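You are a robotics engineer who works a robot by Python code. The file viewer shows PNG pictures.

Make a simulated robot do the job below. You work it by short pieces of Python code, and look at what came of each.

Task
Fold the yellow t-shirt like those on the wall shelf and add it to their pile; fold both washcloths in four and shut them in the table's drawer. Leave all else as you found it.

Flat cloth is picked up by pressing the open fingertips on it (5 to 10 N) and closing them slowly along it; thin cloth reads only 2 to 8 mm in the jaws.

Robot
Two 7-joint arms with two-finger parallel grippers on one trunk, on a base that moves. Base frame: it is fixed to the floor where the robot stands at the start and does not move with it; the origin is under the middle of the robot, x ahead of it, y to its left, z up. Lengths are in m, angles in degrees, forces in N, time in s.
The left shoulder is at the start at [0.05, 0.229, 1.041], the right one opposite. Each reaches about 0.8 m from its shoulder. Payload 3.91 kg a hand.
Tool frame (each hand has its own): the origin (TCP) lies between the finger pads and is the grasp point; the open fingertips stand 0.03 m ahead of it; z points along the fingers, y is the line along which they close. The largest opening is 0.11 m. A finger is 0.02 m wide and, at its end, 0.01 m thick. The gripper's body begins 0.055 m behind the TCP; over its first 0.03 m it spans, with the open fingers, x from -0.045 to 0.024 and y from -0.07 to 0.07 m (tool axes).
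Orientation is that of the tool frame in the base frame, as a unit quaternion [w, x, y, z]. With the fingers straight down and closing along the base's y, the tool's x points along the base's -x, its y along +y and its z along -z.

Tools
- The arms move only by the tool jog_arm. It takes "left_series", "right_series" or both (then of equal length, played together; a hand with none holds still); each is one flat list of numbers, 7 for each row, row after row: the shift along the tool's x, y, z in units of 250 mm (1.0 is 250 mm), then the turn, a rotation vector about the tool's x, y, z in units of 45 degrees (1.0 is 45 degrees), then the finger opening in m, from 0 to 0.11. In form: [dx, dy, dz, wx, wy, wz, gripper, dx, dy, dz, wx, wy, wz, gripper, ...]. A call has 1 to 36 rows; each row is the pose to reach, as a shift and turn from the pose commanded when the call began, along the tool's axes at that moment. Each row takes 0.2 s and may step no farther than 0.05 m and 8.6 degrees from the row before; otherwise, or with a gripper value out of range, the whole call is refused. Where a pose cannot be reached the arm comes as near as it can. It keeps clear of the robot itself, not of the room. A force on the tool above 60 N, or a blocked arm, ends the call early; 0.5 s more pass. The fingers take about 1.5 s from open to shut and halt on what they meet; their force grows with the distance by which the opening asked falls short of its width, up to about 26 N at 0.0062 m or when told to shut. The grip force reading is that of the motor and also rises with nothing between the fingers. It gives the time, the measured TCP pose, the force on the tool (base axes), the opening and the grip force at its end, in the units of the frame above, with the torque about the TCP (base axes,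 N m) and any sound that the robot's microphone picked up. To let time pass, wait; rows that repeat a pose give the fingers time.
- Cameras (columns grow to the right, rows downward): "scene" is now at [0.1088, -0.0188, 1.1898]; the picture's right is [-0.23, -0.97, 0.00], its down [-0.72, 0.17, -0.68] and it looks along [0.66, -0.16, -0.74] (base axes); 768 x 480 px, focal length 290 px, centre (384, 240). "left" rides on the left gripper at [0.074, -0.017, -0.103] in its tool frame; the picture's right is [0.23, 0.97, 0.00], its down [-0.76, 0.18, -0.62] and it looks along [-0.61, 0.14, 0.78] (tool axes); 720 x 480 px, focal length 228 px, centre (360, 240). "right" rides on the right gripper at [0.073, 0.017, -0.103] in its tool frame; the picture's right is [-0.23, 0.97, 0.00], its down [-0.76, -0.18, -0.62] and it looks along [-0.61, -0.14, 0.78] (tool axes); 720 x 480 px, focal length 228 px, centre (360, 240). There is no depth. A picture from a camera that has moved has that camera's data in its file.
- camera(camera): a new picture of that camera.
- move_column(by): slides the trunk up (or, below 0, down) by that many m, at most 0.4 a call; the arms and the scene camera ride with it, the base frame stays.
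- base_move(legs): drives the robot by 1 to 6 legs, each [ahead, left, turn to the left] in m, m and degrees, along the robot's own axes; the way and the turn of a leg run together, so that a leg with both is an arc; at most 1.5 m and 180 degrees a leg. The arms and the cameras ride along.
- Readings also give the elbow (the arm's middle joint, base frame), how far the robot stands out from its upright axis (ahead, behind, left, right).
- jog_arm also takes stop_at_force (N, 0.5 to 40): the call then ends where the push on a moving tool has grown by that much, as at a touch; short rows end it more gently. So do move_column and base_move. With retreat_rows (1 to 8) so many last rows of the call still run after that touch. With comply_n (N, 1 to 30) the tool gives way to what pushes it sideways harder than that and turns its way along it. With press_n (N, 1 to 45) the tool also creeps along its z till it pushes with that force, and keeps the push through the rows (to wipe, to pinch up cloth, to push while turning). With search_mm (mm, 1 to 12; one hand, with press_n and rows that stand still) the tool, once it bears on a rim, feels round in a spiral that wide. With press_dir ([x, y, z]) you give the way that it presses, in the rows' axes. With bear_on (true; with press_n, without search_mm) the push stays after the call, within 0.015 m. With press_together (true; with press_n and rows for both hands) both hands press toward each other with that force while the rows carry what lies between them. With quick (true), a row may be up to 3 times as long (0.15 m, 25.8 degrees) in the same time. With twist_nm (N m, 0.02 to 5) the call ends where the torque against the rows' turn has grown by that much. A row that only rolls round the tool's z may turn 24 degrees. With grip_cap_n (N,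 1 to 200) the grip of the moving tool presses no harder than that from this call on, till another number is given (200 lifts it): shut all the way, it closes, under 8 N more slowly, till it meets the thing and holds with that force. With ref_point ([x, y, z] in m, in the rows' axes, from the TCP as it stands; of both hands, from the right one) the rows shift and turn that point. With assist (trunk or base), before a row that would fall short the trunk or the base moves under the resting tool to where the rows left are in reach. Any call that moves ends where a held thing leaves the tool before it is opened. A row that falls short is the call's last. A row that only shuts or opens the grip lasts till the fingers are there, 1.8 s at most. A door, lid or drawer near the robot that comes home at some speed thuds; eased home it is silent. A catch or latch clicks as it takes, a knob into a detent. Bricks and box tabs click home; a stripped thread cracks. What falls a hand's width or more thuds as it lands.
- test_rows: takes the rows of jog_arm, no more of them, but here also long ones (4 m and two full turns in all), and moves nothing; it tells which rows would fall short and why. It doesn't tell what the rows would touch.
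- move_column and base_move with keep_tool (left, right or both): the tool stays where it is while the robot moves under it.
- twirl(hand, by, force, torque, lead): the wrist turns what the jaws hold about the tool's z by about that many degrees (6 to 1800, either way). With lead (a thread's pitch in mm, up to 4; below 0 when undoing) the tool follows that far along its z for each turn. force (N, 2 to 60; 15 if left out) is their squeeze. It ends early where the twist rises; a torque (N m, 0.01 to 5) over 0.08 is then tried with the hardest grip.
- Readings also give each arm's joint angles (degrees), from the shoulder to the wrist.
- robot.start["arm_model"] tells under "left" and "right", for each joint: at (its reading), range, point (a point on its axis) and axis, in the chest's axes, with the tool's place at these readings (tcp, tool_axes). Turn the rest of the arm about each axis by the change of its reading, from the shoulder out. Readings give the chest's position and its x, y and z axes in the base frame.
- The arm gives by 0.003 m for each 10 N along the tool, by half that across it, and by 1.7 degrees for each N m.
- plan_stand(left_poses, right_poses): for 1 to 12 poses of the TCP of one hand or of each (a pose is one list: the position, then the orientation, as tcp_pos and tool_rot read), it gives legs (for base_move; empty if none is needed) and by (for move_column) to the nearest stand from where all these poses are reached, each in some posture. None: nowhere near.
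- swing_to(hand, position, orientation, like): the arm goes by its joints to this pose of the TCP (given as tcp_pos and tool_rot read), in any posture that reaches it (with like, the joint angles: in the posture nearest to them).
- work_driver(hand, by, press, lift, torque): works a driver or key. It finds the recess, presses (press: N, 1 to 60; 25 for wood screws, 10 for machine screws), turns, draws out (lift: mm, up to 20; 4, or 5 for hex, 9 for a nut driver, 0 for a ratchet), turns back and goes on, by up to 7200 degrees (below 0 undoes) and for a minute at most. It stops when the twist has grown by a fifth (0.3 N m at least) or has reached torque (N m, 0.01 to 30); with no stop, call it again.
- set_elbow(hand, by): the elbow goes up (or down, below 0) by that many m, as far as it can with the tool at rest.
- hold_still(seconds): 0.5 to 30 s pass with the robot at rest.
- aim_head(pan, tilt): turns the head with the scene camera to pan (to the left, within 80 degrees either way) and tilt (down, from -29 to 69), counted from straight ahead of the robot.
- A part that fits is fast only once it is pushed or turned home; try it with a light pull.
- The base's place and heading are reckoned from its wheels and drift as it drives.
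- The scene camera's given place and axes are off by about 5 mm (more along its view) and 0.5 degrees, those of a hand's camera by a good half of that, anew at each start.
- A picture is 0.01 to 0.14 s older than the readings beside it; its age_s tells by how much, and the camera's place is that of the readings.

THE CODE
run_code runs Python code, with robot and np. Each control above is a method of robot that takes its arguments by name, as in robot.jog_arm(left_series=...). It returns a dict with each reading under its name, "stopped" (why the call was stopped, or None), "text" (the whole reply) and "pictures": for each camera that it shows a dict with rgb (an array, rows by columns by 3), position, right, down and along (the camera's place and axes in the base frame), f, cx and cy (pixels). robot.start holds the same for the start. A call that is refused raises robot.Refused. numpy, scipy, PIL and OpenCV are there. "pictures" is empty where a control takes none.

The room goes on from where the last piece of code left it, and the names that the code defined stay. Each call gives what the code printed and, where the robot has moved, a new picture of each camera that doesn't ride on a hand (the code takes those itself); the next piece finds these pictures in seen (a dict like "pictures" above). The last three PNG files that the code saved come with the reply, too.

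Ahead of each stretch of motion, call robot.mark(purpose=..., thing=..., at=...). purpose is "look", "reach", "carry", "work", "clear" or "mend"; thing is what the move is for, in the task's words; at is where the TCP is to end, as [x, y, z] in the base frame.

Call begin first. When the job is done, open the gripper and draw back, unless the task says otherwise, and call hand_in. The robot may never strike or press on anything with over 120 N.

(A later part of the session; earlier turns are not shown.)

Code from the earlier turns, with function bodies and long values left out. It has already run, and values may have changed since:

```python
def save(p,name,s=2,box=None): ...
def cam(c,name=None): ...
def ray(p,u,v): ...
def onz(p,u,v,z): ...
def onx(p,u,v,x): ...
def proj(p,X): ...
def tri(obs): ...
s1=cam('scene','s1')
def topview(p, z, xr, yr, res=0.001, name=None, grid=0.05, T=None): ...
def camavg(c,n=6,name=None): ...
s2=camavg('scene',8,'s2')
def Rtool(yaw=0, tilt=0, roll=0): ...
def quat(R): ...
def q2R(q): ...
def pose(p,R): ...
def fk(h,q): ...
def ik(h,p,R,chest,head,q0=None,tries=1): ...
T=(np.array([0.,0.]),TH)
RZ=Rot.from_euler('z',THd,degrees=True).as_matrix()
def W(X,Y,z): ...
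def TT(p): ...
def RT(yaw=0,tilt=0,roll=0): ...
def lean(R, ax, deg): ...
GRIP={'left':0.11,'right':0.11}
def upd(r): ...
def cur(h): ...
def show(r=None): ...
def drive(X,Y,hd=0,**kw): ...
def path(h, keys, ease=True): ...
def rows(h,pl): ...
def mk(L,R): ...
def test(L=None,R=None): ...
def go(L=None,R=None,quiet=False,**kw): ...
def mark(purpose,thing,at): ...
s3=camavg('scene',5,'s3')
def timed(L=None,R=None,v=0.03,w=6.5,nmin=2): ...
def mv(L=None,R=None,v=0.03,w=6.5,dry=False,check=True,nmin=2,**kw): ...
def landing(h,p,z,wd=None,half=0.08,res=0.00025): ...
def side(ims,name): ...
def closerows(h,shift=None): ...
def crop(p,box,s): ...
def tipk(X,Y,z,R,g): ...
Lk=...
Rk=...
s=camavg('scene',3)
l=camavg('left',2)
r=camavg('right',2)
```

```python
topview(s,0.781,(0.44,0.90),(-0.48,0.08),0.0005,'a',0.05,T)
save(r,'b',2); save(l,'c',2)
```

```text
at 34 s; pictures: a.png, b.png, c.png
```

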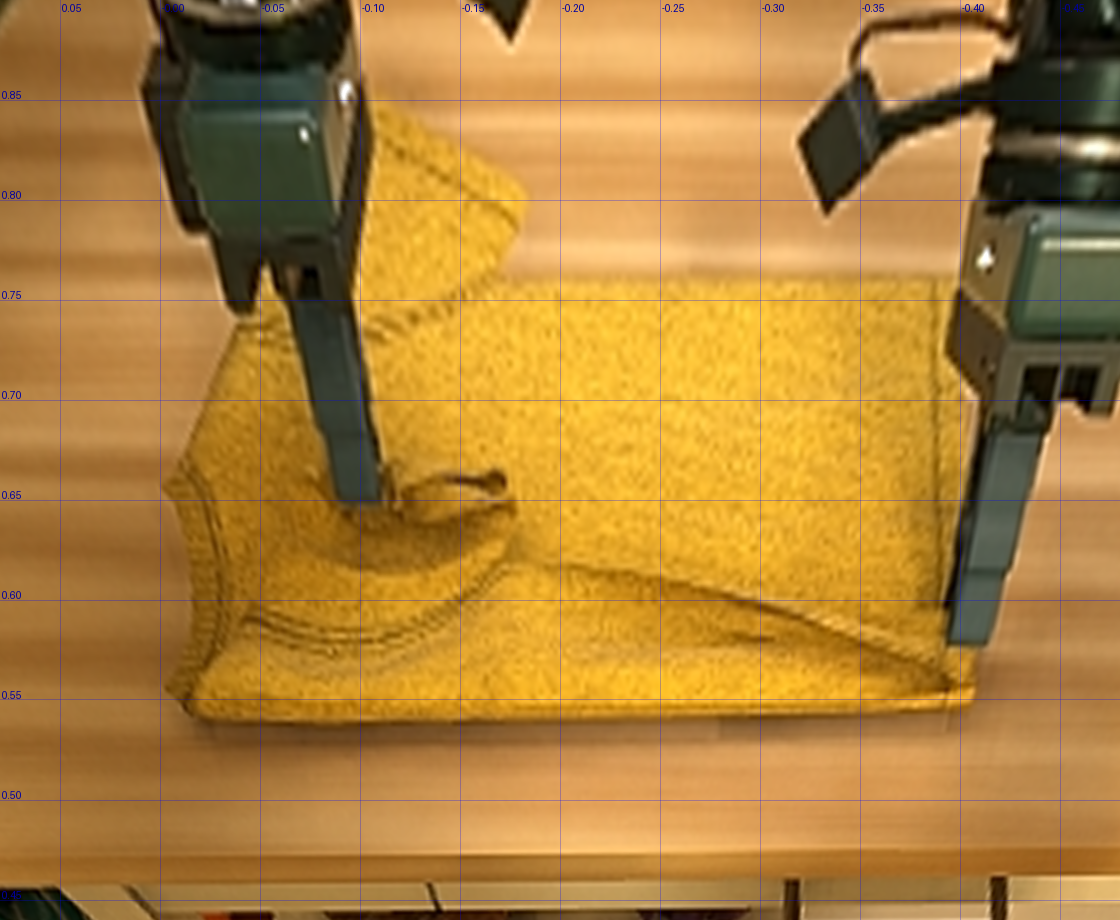

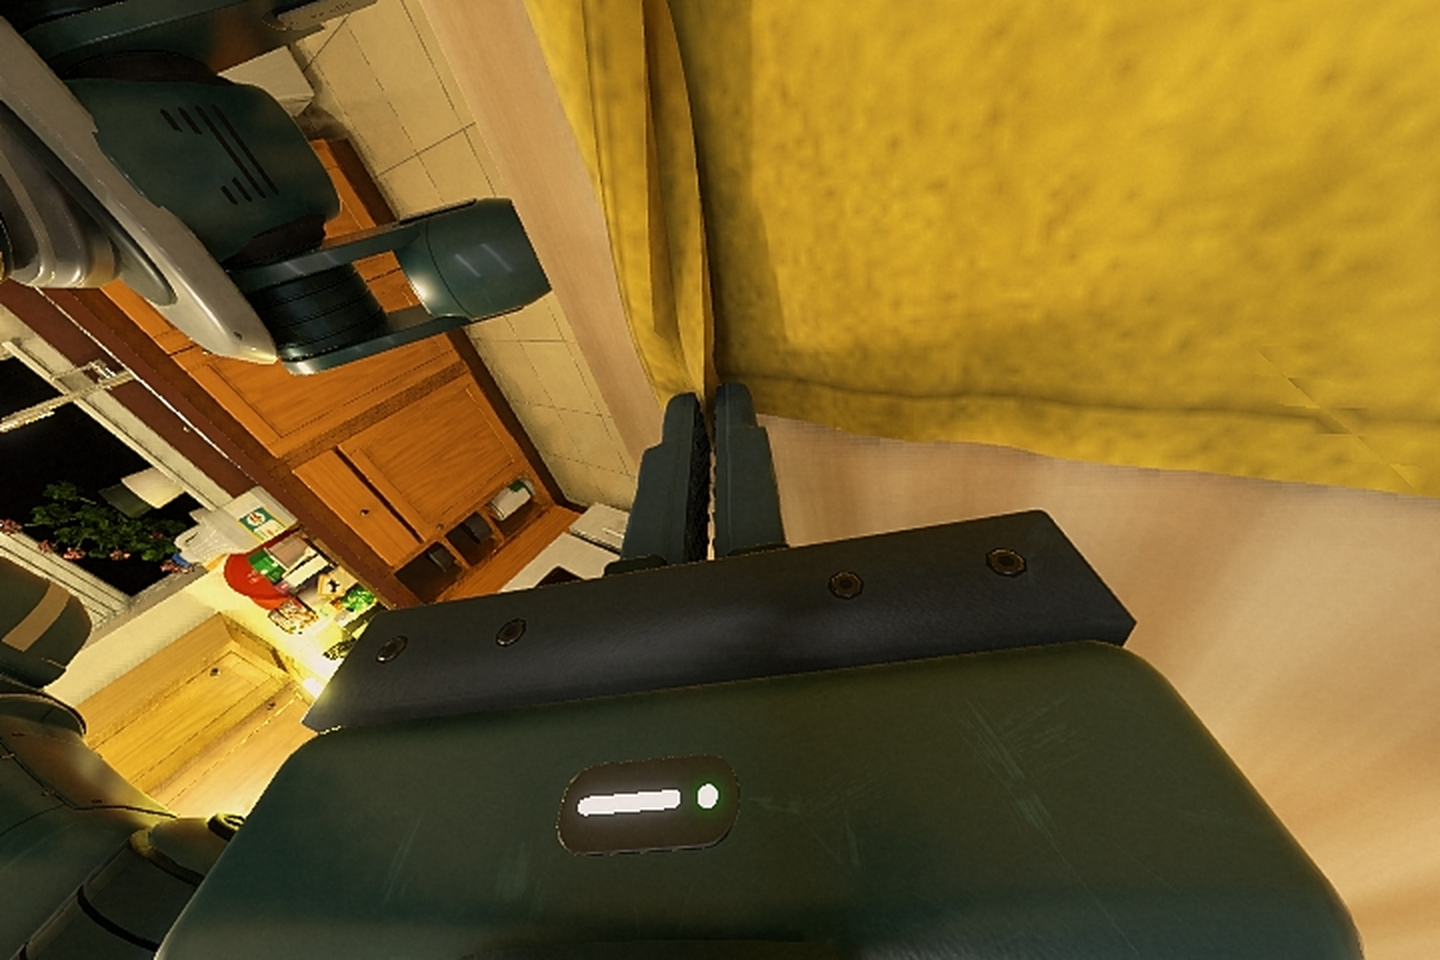

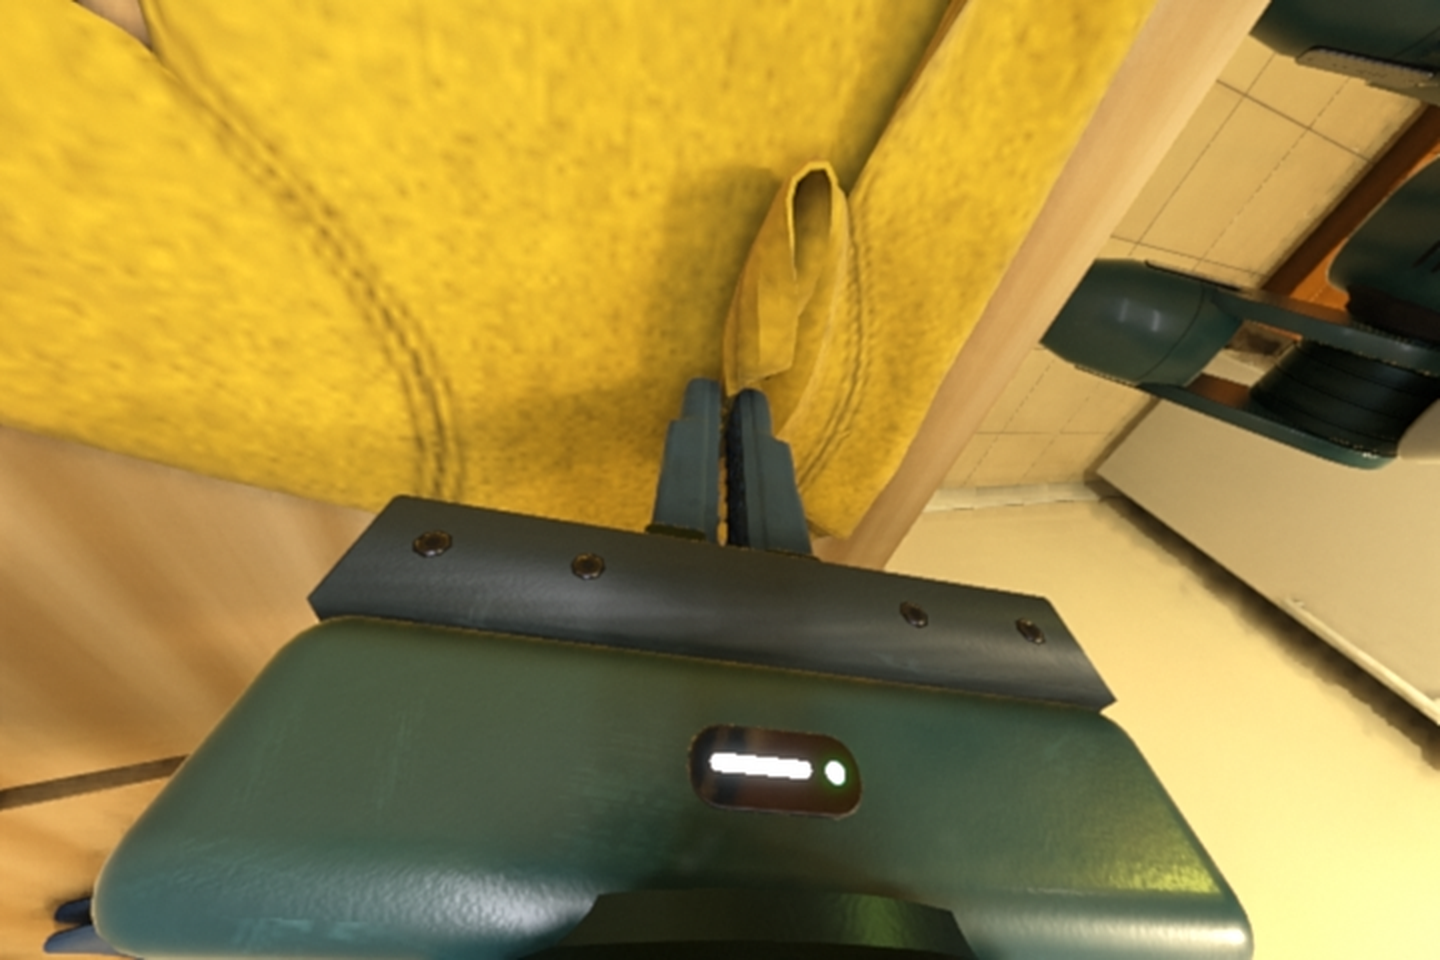

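```python
Lk=[tipk(0.637,-0.102,0.799,lean(RT(90),'Y',14),0.022),tipk(0.680,-0.102,0.798,lean(RT(90),'Y',0),0.025),tipk(0.695,-0.102,0.835,lean(RT(90),'Y',-8),0.035)]
Rk=[tipk(0.565,-0.386,0.796,lean(RT(-90),'Y',27),0.022),tipk(0.615,-0.384,0.794,lean(RT(-90),'Y',10),0.025),tipk(0.645,-0.384,0.835,lean(RT(-90),'Y',0),0.035)]
mark('clear','yellow t-shirt',Lk[-1][0])
mv(Lk,Rk,v=0.014,nmin=3)
s=camavg('scene',3); topview(s,0.783,(0.44,0.90),(-0.48,0.08),0.0005,'a',0.05,T)
l=camavg('left',2); r=camavg('right',2); save(r,'b',1.5); save(l,'c',1.5)
```

```text
left T [ 0.6913 -0.102   0.8654] z [ 0.14  0.   -0.99] y [-0.99  0.   -0.14] F [-0.4  0.3 -0.1] w 0.0358 gf 0.1 q [ 78.  18. -77.  58.  70. -84. 128.] elb [0.42 0.07 1.05]
right T [ 0.6449 -0.3842  0.865 ] z [-0.  0. -1.] y [ 1.  0. -0.] F [-0.1  0.  -0.2] w 0.0358 gf 0.1 q [ 80.  24. -84.  67. -99.  88. -47.] elb [ 0.41 -0.57  1.07]
t 36.3 chest [ 0.073 -0.242  1.115] head 0.3 []
at 36 s; pictures: scene, a.png, b.png, c.png
```

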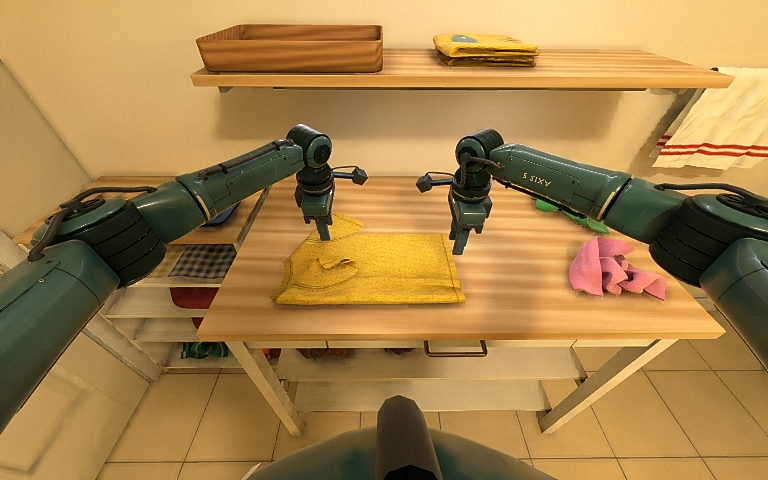

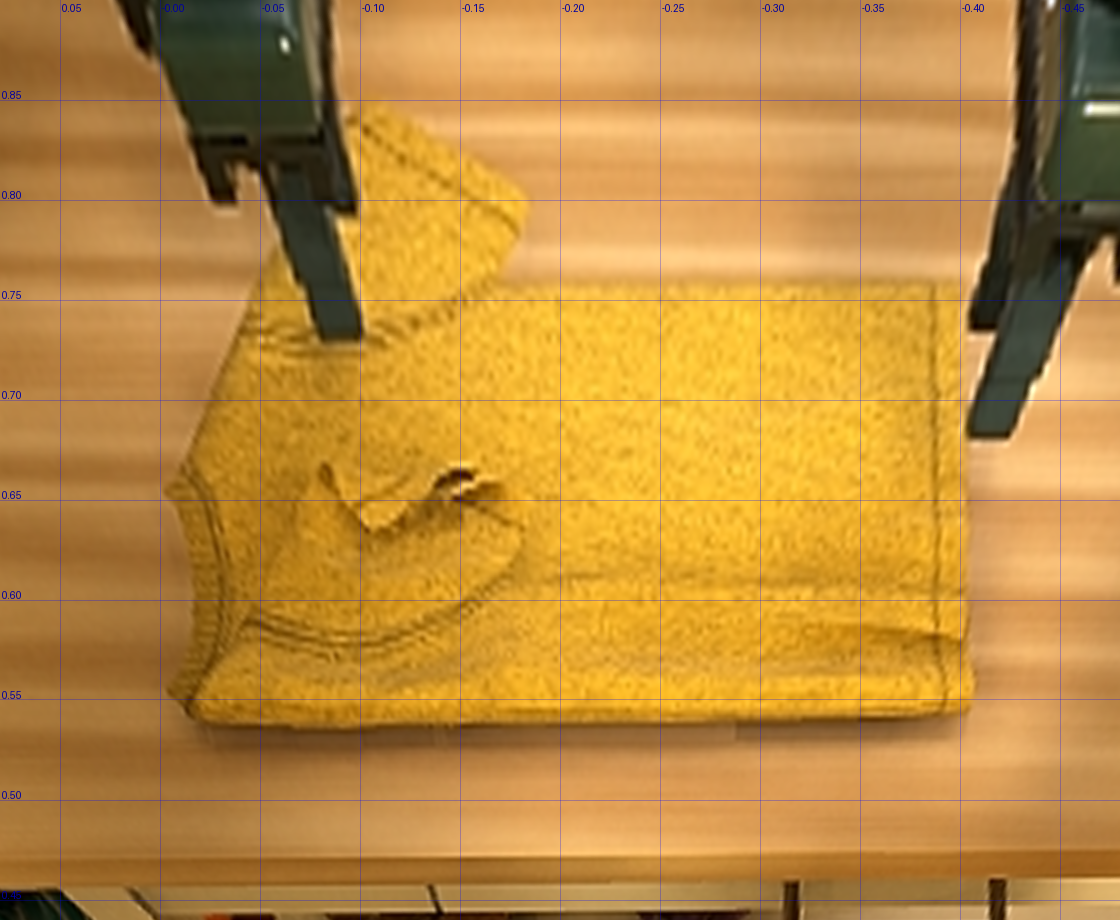

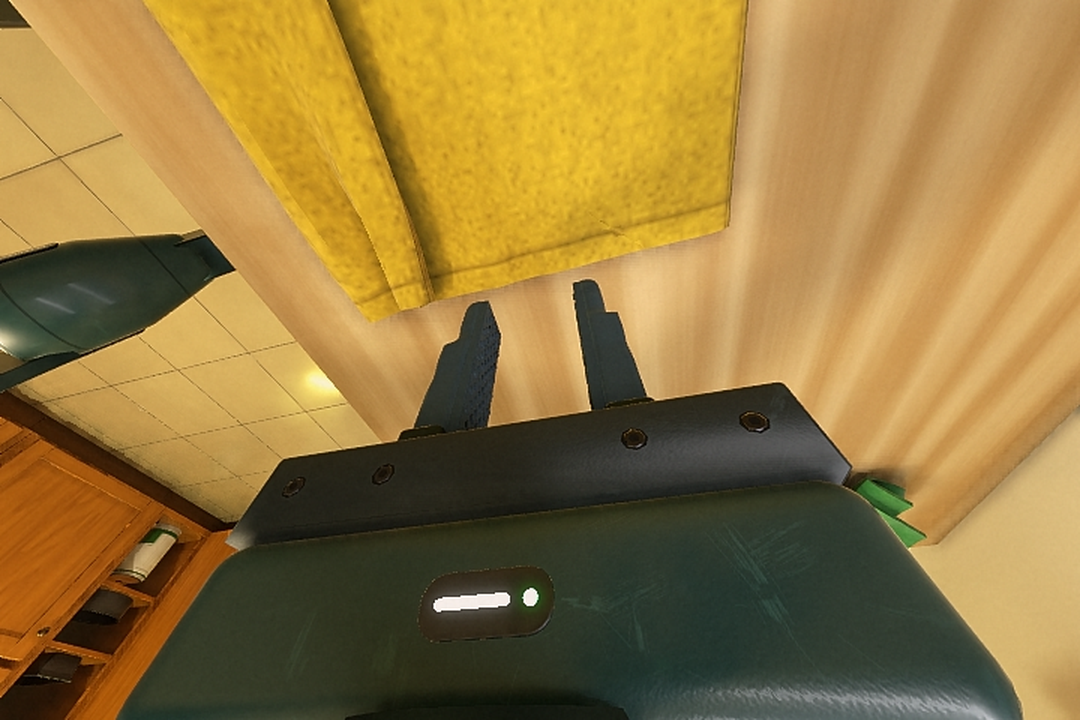

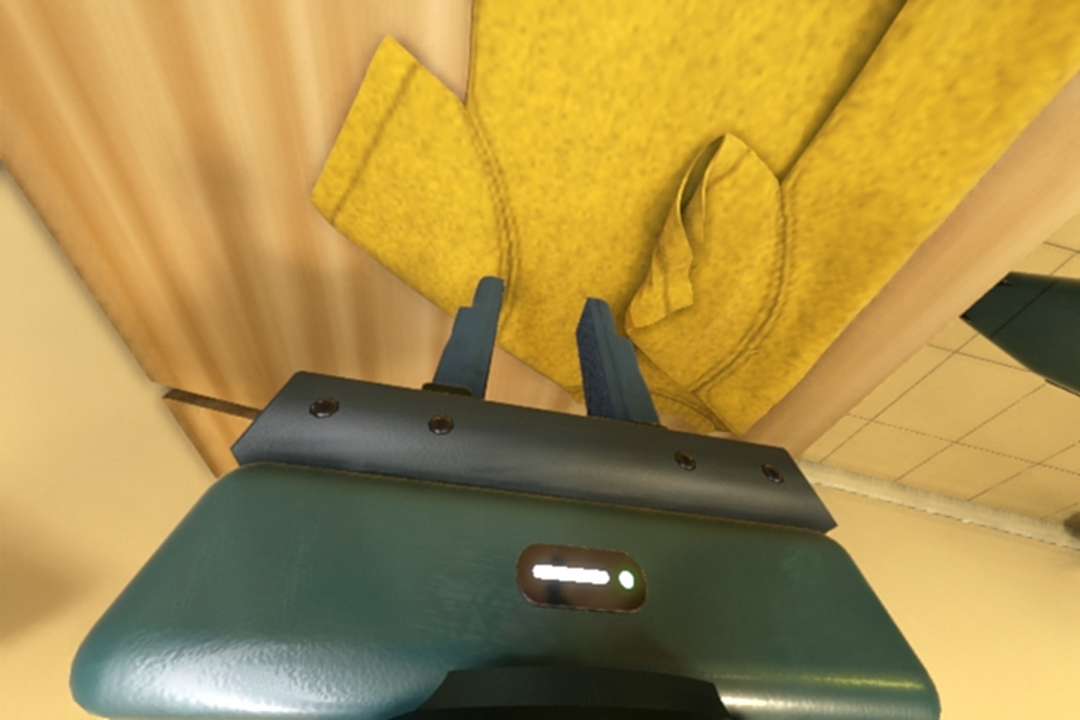

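```python
def tv2px(p,X,Y,z): return proj(p,W(X,Y,z))
def trT(ob):
    X,e=tri(ob); return np.round(TT(X),4),e
print('tip',trT([(s,*tv2px(s,0.6335,-0.1075,0.783)),(l,461,203)]))
print('cuff low',trT([(s,*tv2px(s,0.657,-0.172,0.783)),(l,484,89)]))
print('far sleeve corner',trT([(s,*tv2px(s,0.80,-0.185,0.783)),(l,259,24)]))
print('far sleeve tip',TT(onz(l,207,133,0.781)),TT(onz(l,259,24,0.781)),TT(onz(l,220,149,0.781)),'underarm',TT(onz(l,311,69,0.781)))
print('far hem',TT(onz(r,486,151,0.780)),'near hem',TT(onz(r,249,215,0.782)),'flap',TT(onz(r,288,201,0.784)))
side([crop(l,(380,60,560,280),3.5),crop(s,(300,240,380,300),9)],'a')
```

```text
tip (array([ 0.6197, -0.1096,  0.7992]), [array([-1. , -0.3]), array([ 1.4, -2.7])])
cuff low (array([ 0.642 , -0.1762,  0.7989]), [array([ 0.9, -0.1]), array([-1.4,  3.9])])
far sleeve corner (array([ 0.7797, -0.1819,  0.7982]), [array([-1.9,  0.3]), array([ -2.2, -12.2])])
far sleeve tip [ 0.8353 -0.0981  0.781 ] [ 0.7872 -0.1771  0.781 ] [ 0.8257 -0.0873  0.781 ] underarm [ 0.7516 -0.162   0.781 ]
far hem [ 0.7478 -0.3892  0.78  ] near hem [ 0.5327 -0.4009  0.782 ] flap [ 0.5762 -0.3943  0.784 ]
at 36 s; pictures: a.png
```

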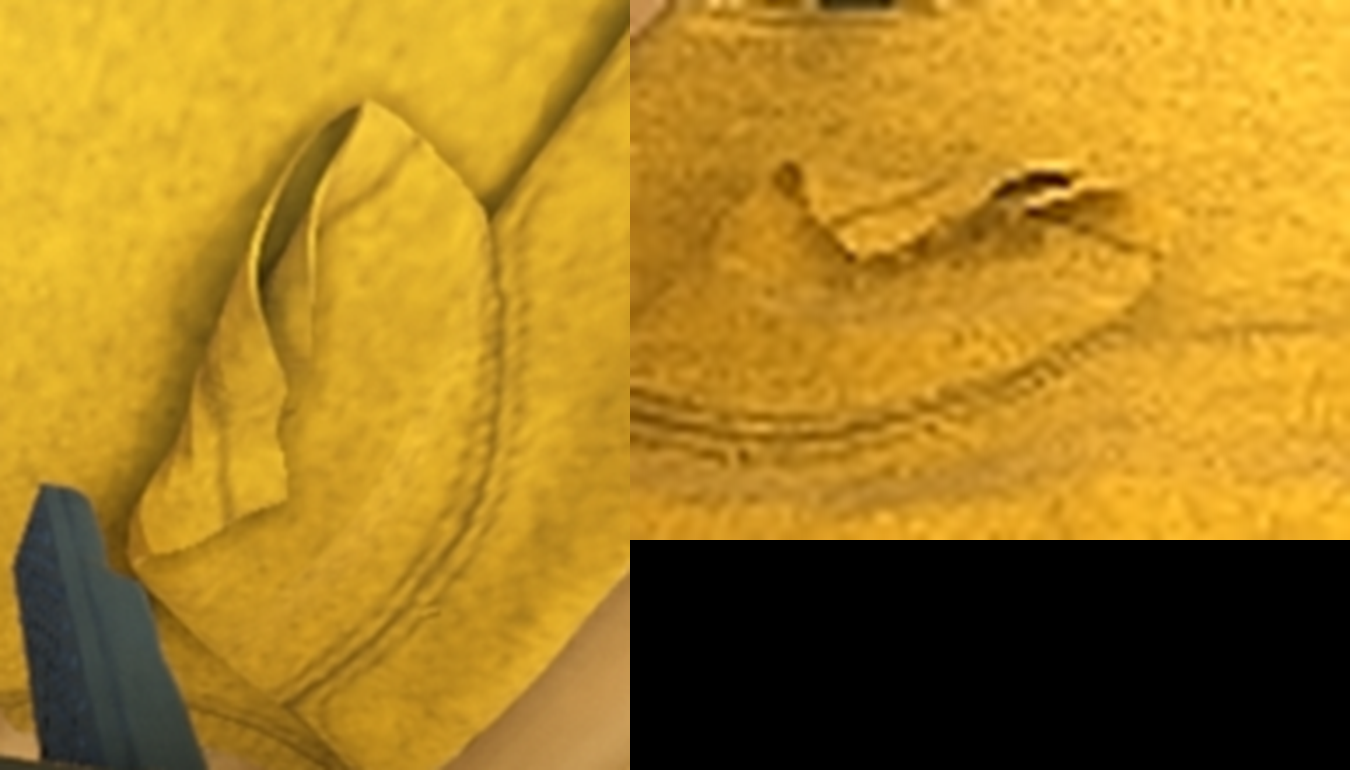

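```python
R0=RT(90)
Lk=[tipk(0.615,-0.112,0.815,R0,0.012),tipk(0.602,-0.114,0.789,R0,0.012),tipk(0.64,-0.114,0.787,R0,0.012),tipk(0.675,-0.112,0.788,R0,0.012),tipk(0.682,-0.10,0.812,R0,0.035)]
pr=W(0.645,-0.384,0.865); pe=W(0.60,-0.376,0.842)
Rk=[(pr+(pe-pr)*f,RT(-90),0.035) for f in(0.3,0.5,0.7,0.9,1.0)]
mark('work','yellow t-shirt',Lk[-1][0])
mv(Lk,Rk,v=[0.025,0.012,0.012,0.012,0.012])
s=camavg('scene',3); topview(s,0.783,(0.44,0.90),(-0.48,0.08),0.0005,'a',0.05,T)
l=camavg('left',2); save(l,'c',1.5)
```

```text
left T [ 0.6817 -0.1001  0.8415] z [-0.  0. -1.] y [-1.  0.  0.] F [-0.2  0.  -0.6] w 0.035 gf 0.0 q [ 76.  14. -76.  48.  73. -89. 122.] elb [0.42 0.04 1.05]
right T [ 0.6001 -0.3761  0.8413] z [ 0.  0. -1.] y [ 1. -0.  0.] F [0.  0.1 0. ] w 0.0358 gf 0.2 q [  77.   29.  -85.   80. -101.   86.  -38.] elb [ 0.4  -0.6   1.05]
t 40.2 chest [ 0.073 -0.241  1.115] head 0.3 []
at 40 s; pictures: scene, a.png, c.png
```

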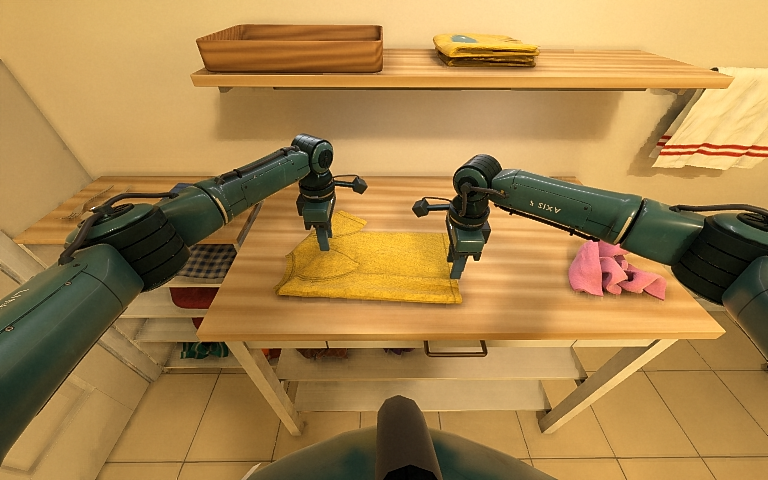

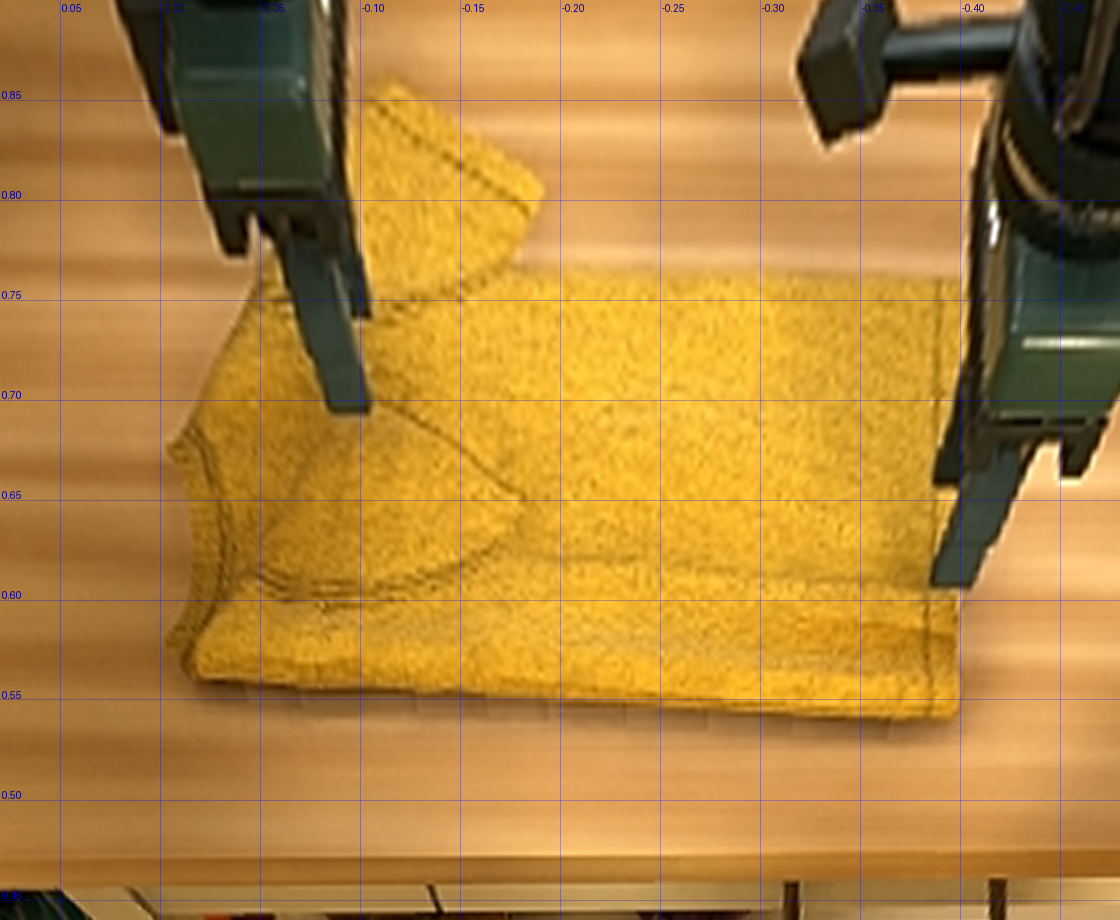

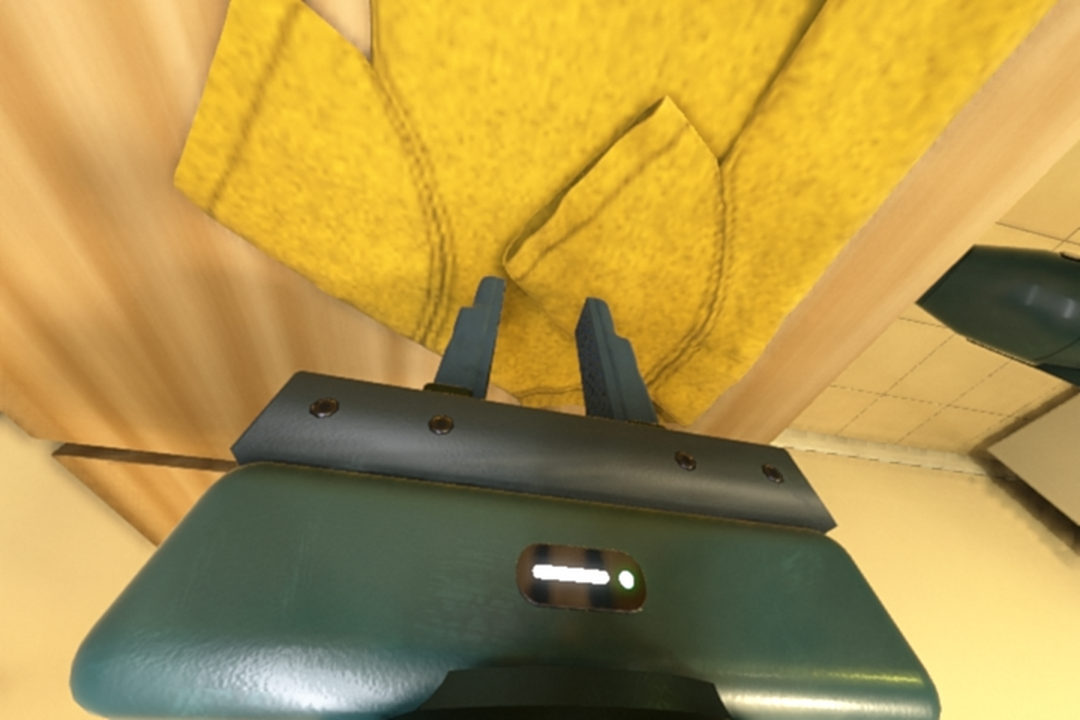

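```python
print('far sleeve tip',TT(onz(l,116,121,0.781)),'underarm',TT(onz(l,248,42,0.781)),'near tip',TT(onz(l,336,176,0.786)))
mark('reach','yellow t-shirt',W(0.815,-0.104,0.84))
r=drive(0.207,-0.243,0.3); show(r)
s=camavg('scene',3); l=camavg('left',2); r=camavg('right',2)
side([landing('left',l,0.781),landing('right',r,0.780)],'a')
topview(s,0.783,(0.44,0.90),(-0.48,0.08),0.0005,'b',0.05,T)
```

```text
far sleeve tip [ 0.8435 -0.1076  0.781 ] underarm [ 0.7582 -0.1666  0.781 ] near tip [ 0.7    -0.1049  0.786 ]
left T [ 0.8147 -0.1032  0.8416] z [-0.01  0.   -1.  ] y [-1.    0.    0.01] F [-0.5 -0.1 -0.2] w 0.035 gf 0.1 q [ 76.  14. -76.  48.  73. -89. 122.] elb [0.55 0.04 1.04]
right T [ 0.7325 -0.3785  0.8418] z [ 0.  0. -1.] y [ 1. -0.  0.] F [0.  0.2 0.1] w 0.0358 gf 0.1 q [  77.   29.  -85.   80. -101.   86.  -38.] elb [ 0.53 -0.6   1.05]
t 41.9 chest [ 0.206 -0.244  1.115] head 0.2 []
at 42 s; pictures: scene, a.png, b.png
```

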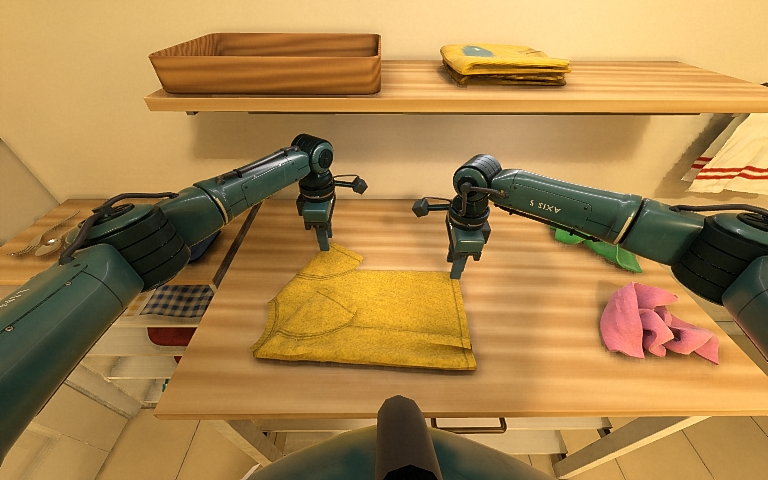

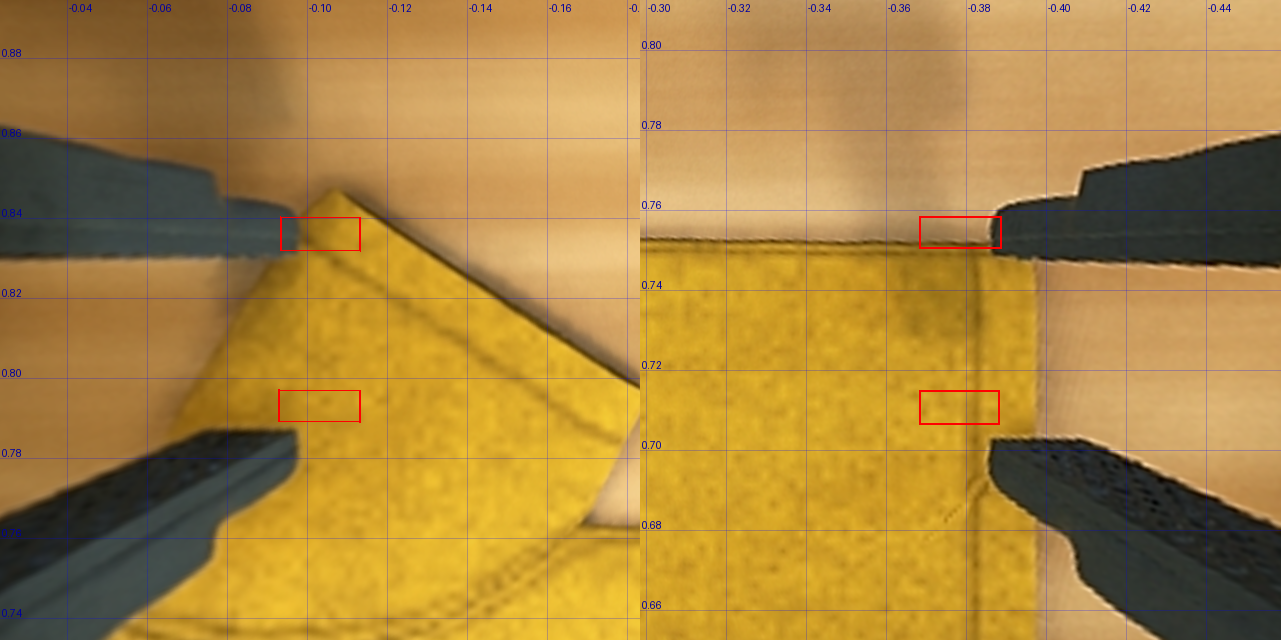

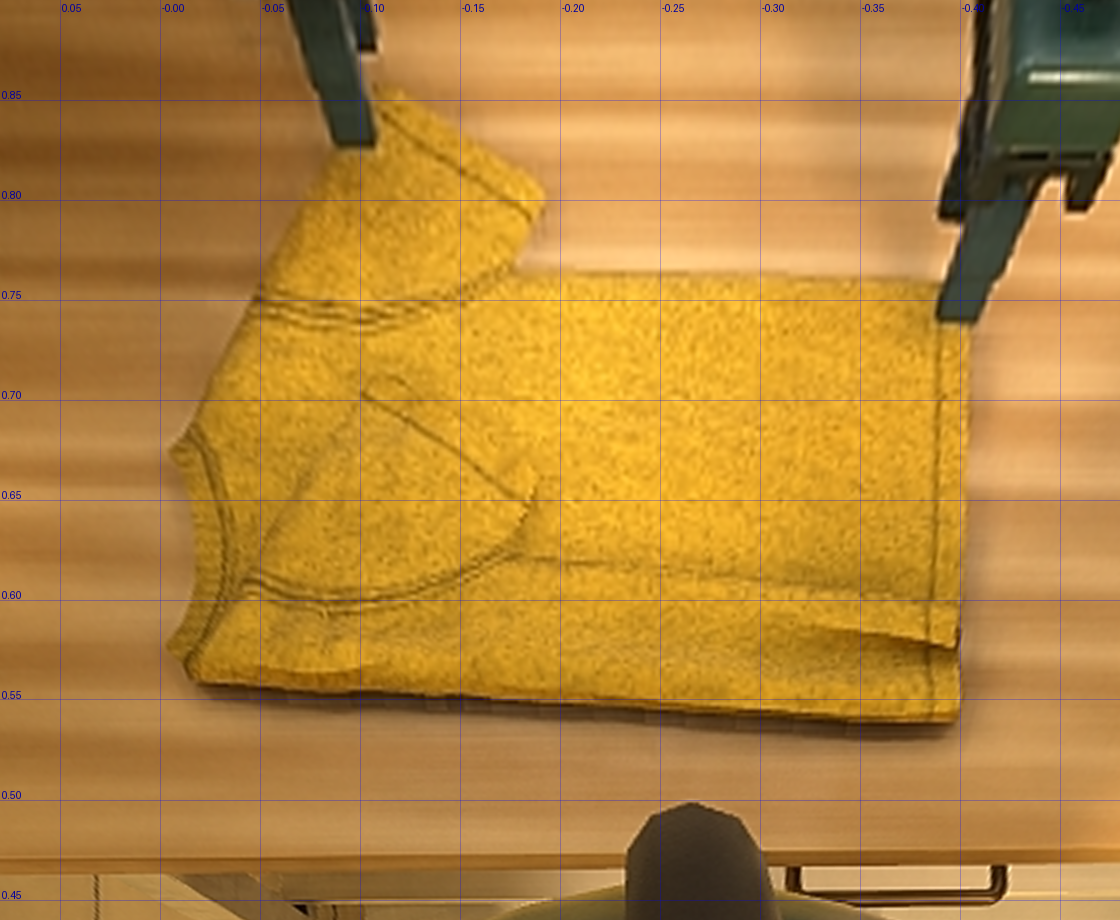

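```python
def pinch(L=None,R=None,press=7,steps=3):
    # L,R: (tcp target just above the cloth, Rot, shift during closing in table axes)
    a={h:k for h,k in(('left',L),('right',R)) if k is not None}
    ks={}
    n=max(3,max(int(np.ceil(np.linalg.norm(k[0]-cur(h)[0])/0.012)) for h,k in a.items()))
    for h,k in a.items(): ks[h]=[(n,k[0],k[1],GRIP[h]),(4,None,None,GRIP[h])]
    r=go(ks.get('left'),ks.get('right'),press_n=press)
    if r.get('stopped'): return r
    ks={}
    for h,k in a.items():
        p,Rr=cur(h); g0=GRIP[h]; sh=RZ@np.array(k[2],float)
        gs=list(np.linspace(g0,0.013,steps+3)[1:])+[0.0,0.0]
        ks[h]=[(p+sh*(g0-max(g,0.005))/(g0-0.005),Rr,float(g)) for g in gs]
    return go(ks.get('left'),ks.get('right'),press_n=press)
pinch((W(0.816,-0.105,0.814),RT(90),[-0.014,0,0]),(W(0.7255,-0.381,0.813),RT(-90),[-0.014,0,0]))
l=camavg('left',2); r=camavg('right',2)
side([crop(l,(200,40,520,300),2.3),crop(r,(200,40,520,300),2.3)],'a')
s=camavg('scene',3); topview(s,0.783,(0.44,0.90),(-0.48,0.08),0.0005,'b',0.05,T)
```

```text
left T [ 0.8169 -0.105   0.8099] z [ 0.  0. -1.] y [-1.  0. -0.] F [-1.4  1.6  8. ] w 0.035 gf 0.0 q [ 73.  12. -76.  44.  71. -85. 121.] elb [0.55 0.03 1.03]
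right T [ 0.726  -0.3807  0.8095] z [ 0.01 -0.   -1.  ] y [1.   0.   0.01] F [ 1.3 -0.3  6.2] w 0.0343 gf 0.1 q [  74.   29.  -87.   80. -103.   83.  -38.] elb [ 0.53 -0.6   1.04]
t 44.3 chest [ 0.205 -0.244  1.115] head 0.2 []
left T [ 0.8036 -0.1057  0.81  ] z [ 0.01  0.   -1.  ] y [-1.    0.   -0.01] F [1.5 0.2 6.7] w 0.0043 gf 6.3 q [ 72.  15. -76.  51.  71. -86. 124.] elb [0.55 0.05 1.03]
right T [ 0.7133 -0.3809  0.8096] z [ 0. -0. -1.] y [1. 0. 0.] F [ 0.9 -0.3  7.7] w 0.0041 gf 25.9 q [  74.   30.  -87.   84. -104.   84.  -36.] elb [ 0.52 -0.61  1.04]
t 46.3 chest [ 0.206 -0.244  1.115] head 0.2 []
at 46 s; pictures: scene, a.png, b.png
```

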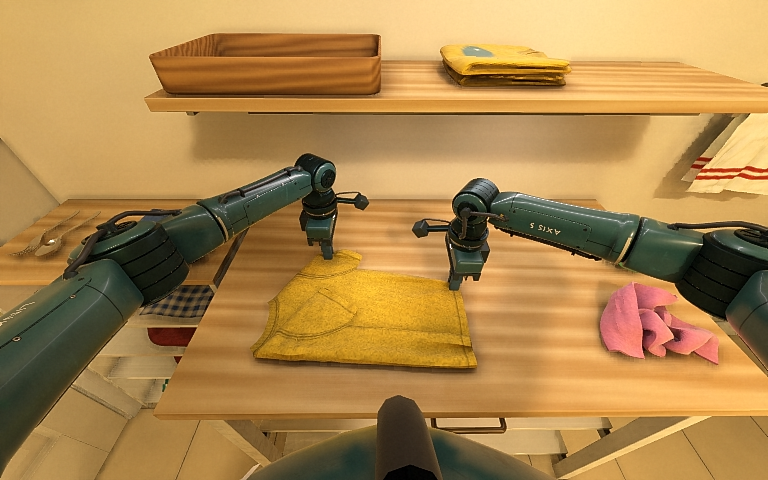

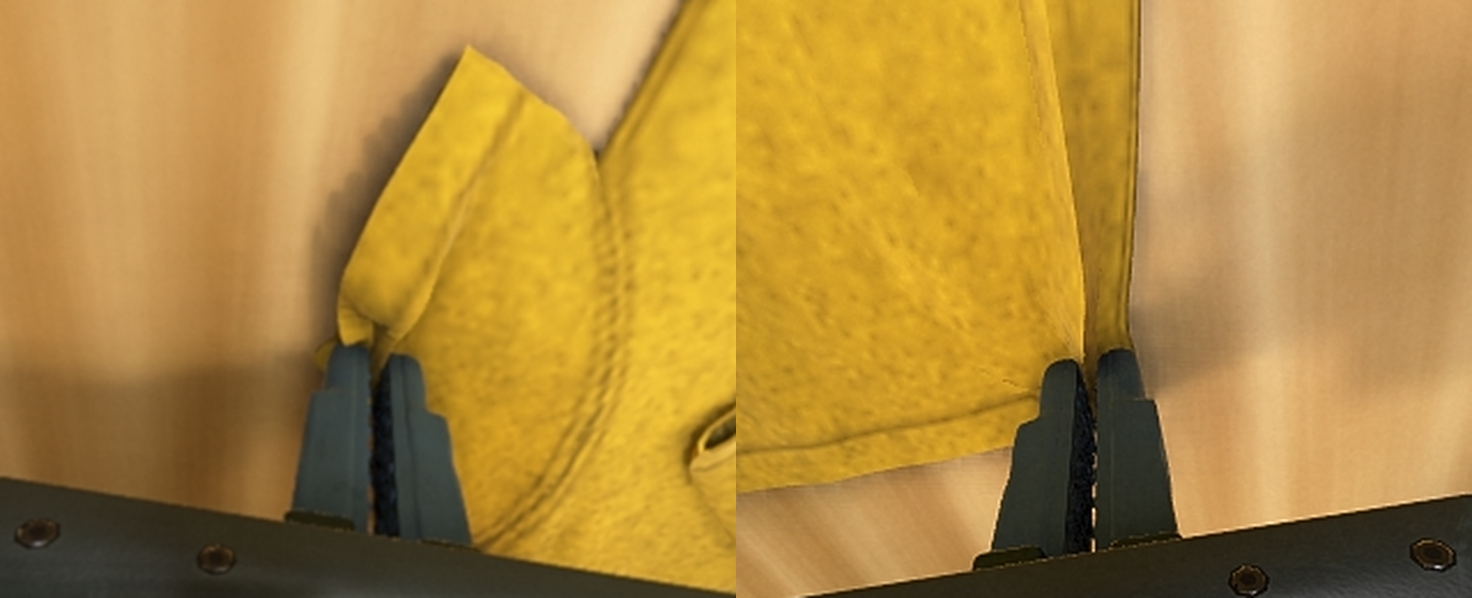

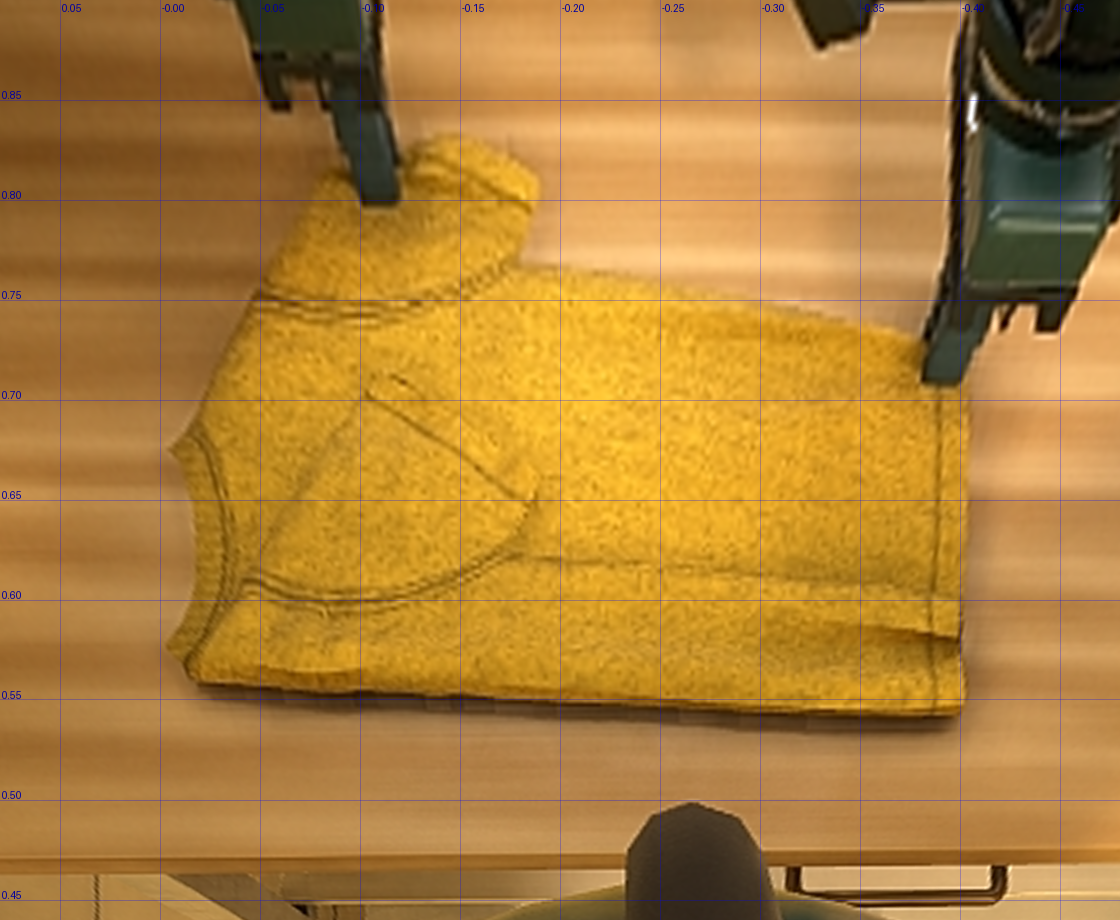

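```python
Lk=[tipk(0.768,-0.104,0.824,lean(RT(90),'Y',-9),0),tipk(0.708,-0.101,0.860,lean(RT(90),'Y',-22),0),tipk(0.648,-0.098,0.838,lean(RT(90),'Y',-35),0),tipk(0.616,-0.097,0.804,lean(RT(90),'Y',-42),0)]
Rk=[tipk(0.708,-0.381,0.795,lean(RT(-90),'Y',-9),0),tipk(0.692,-0.380,0.804,lean(RT(-90),'Y',-22),0),tipk(0.677,-0.379,0.801,lean(RT(-90),'Y',-35),0),tipk(0.669,-0.379,0.796,lean(RT(-90),'Y',-42),0)]
mark('work','yellow t-shirt',Lk[-1][0])
mv(Lk,Rk,v=0.018)
s=camavg('scene',3); topview(s,0.783,(0.44,0.90),(-0.48,0.08),0.0005,'b',0.05,T)
l=camavg('left',2); r=camavg('right',2)
side([crop(l,(100,0,620,300),1.4),crop(r,(100,0,620,300),1.4)],'a')
```

```text
left T [ 0.5944 -0.0966  0.8229] z [ 0.67  0.   -0.74] y [-0.74  0.   -0.67] F [ 0.5  1.4 -1.1] w 0.0038 gf 5.7 q [ 39.  46. -74. 134.   9. -89. 168.] elb [0.4  0.2  0.94]
right T [ 0.6476 -0.3793  0.8153] z [ 0.67  0.   -0.74] y [ 0.74 -0.    0.67] F [0.2 0.4 0.5] w 0.0038 gf 25.9 q [  65.   44.  -97.  124. -161.   79.    2.] elb [ 0.47 -0.67  1.01]
t 50.0 chest [ 0.206 -0.244  1.116] head 0.2 []
at 50 s; pictures: scene, b.png, a.png
```

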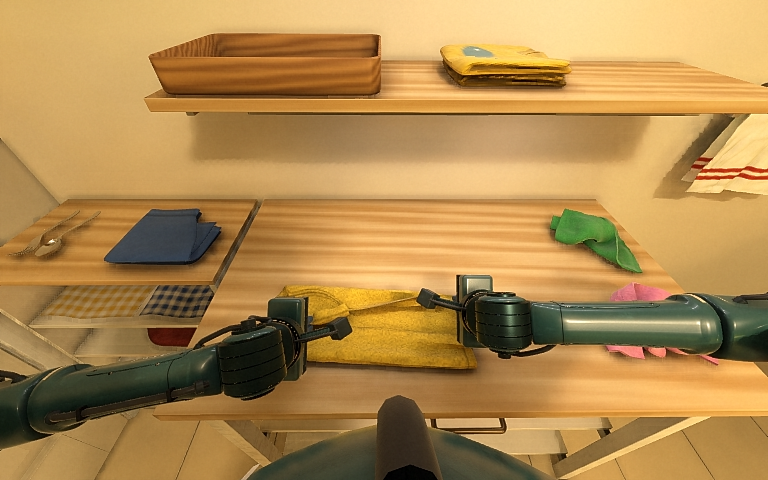

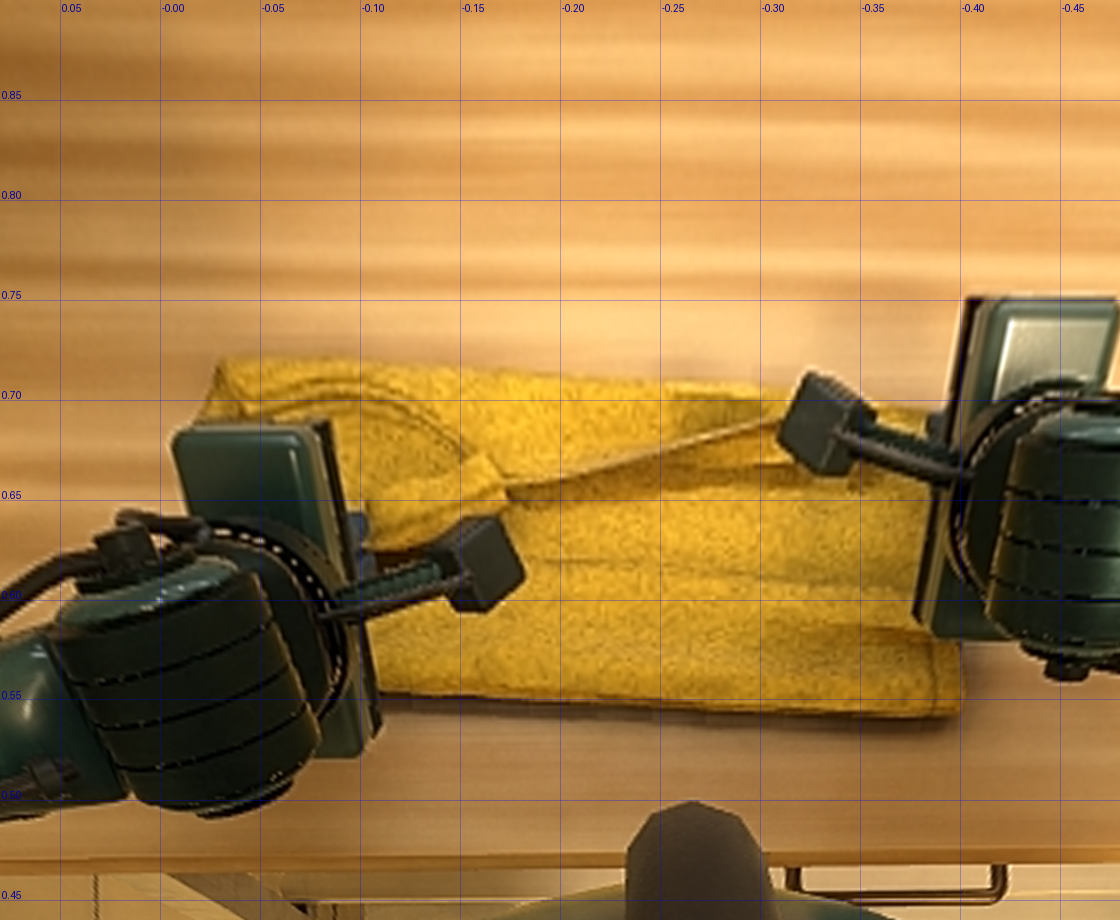

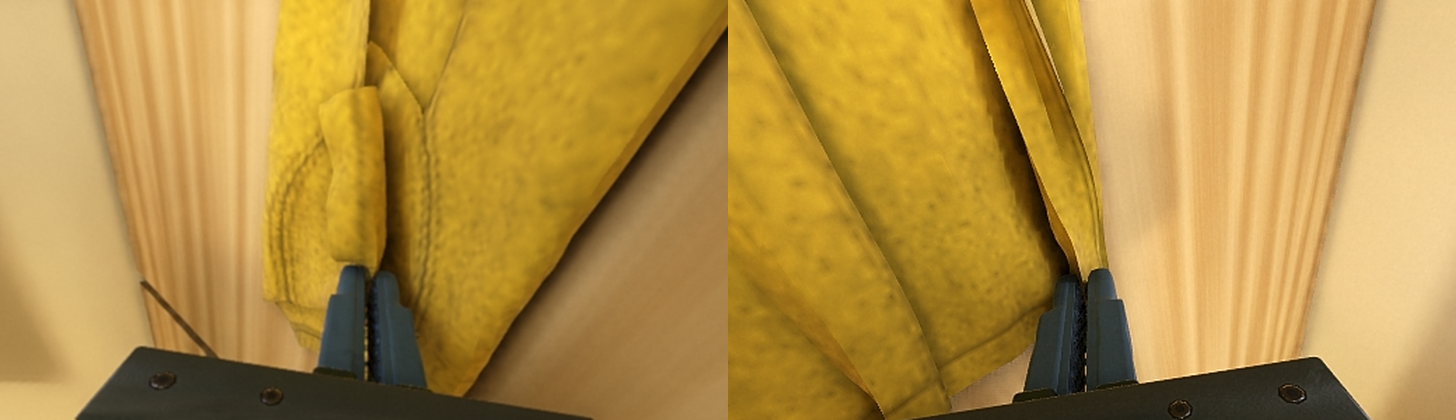

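```python
Lk=[tipk(0.613,-0.100,0.801,lean(RT(88),'Y',-30),0.02),tipk(0.598,-0.106,0.794,lean(RT(84),'Y',-8),0.02),tipk(0.545,-0.108,0.793,lean(RT(80),'Y',0),0.02),tipk(0.535,-0.09,0.835,lean(RT(68),'Y',0),0.03)]
Rk=[tipk(0.666,-0.379,0.797,lean(RT(-90),'Y',-30),0.02),tipk(0.645,-0.380,0.792,lean(RT(-90),'Y',-8),0.02),tipk(0.612,-0.380,0.793,lean(RT(-88),'Y',0),0.02),tipk(0.605,-0.37,0.845,lean(RT(-72),'Y',0),0.03)]
mark('clear','yellow t-shirt',Lk[-1][0])
mv(Lk,Rk,v=0.014,nmin=3)
s=camavg('scene',3); topview(s,0.783,(0.44,0.90),(-0.48,0.08),0.0005,'a',0.05,T)
l=camavg('left',2); r=camavg('right',2); save(r,'b',1.5); save(l,'c',1.5)
```

```text
left T [ 0.5351 -0.0901  0.8647] z [-0.01 -0.01 -1.  ] y [-0.93  0.38  0.  ] F [-0.7 -0.2 -0.5] w 0.0305 gf 0.1 q [  56.   45.  -66.  129.   71. -103.  145.] elb [0.45 0.19 0.99]
right T [ 0.6055 -0.3696  0.8746] z [ 0. -0. -1.] y [0.95 0.31 0.  ] F [-0.  -0.1 -0.2] w 0.0302 gf 0.2 q [ 79.  39. -86. 114. -99.  90. -34.] elb [ 0.51 -0.65  1.07]
t 53.6 chest [ 0.207 -0.244  1.114] head 0.2 []
at 54 s; pictures: scene, a.png, b.png, c.png
```

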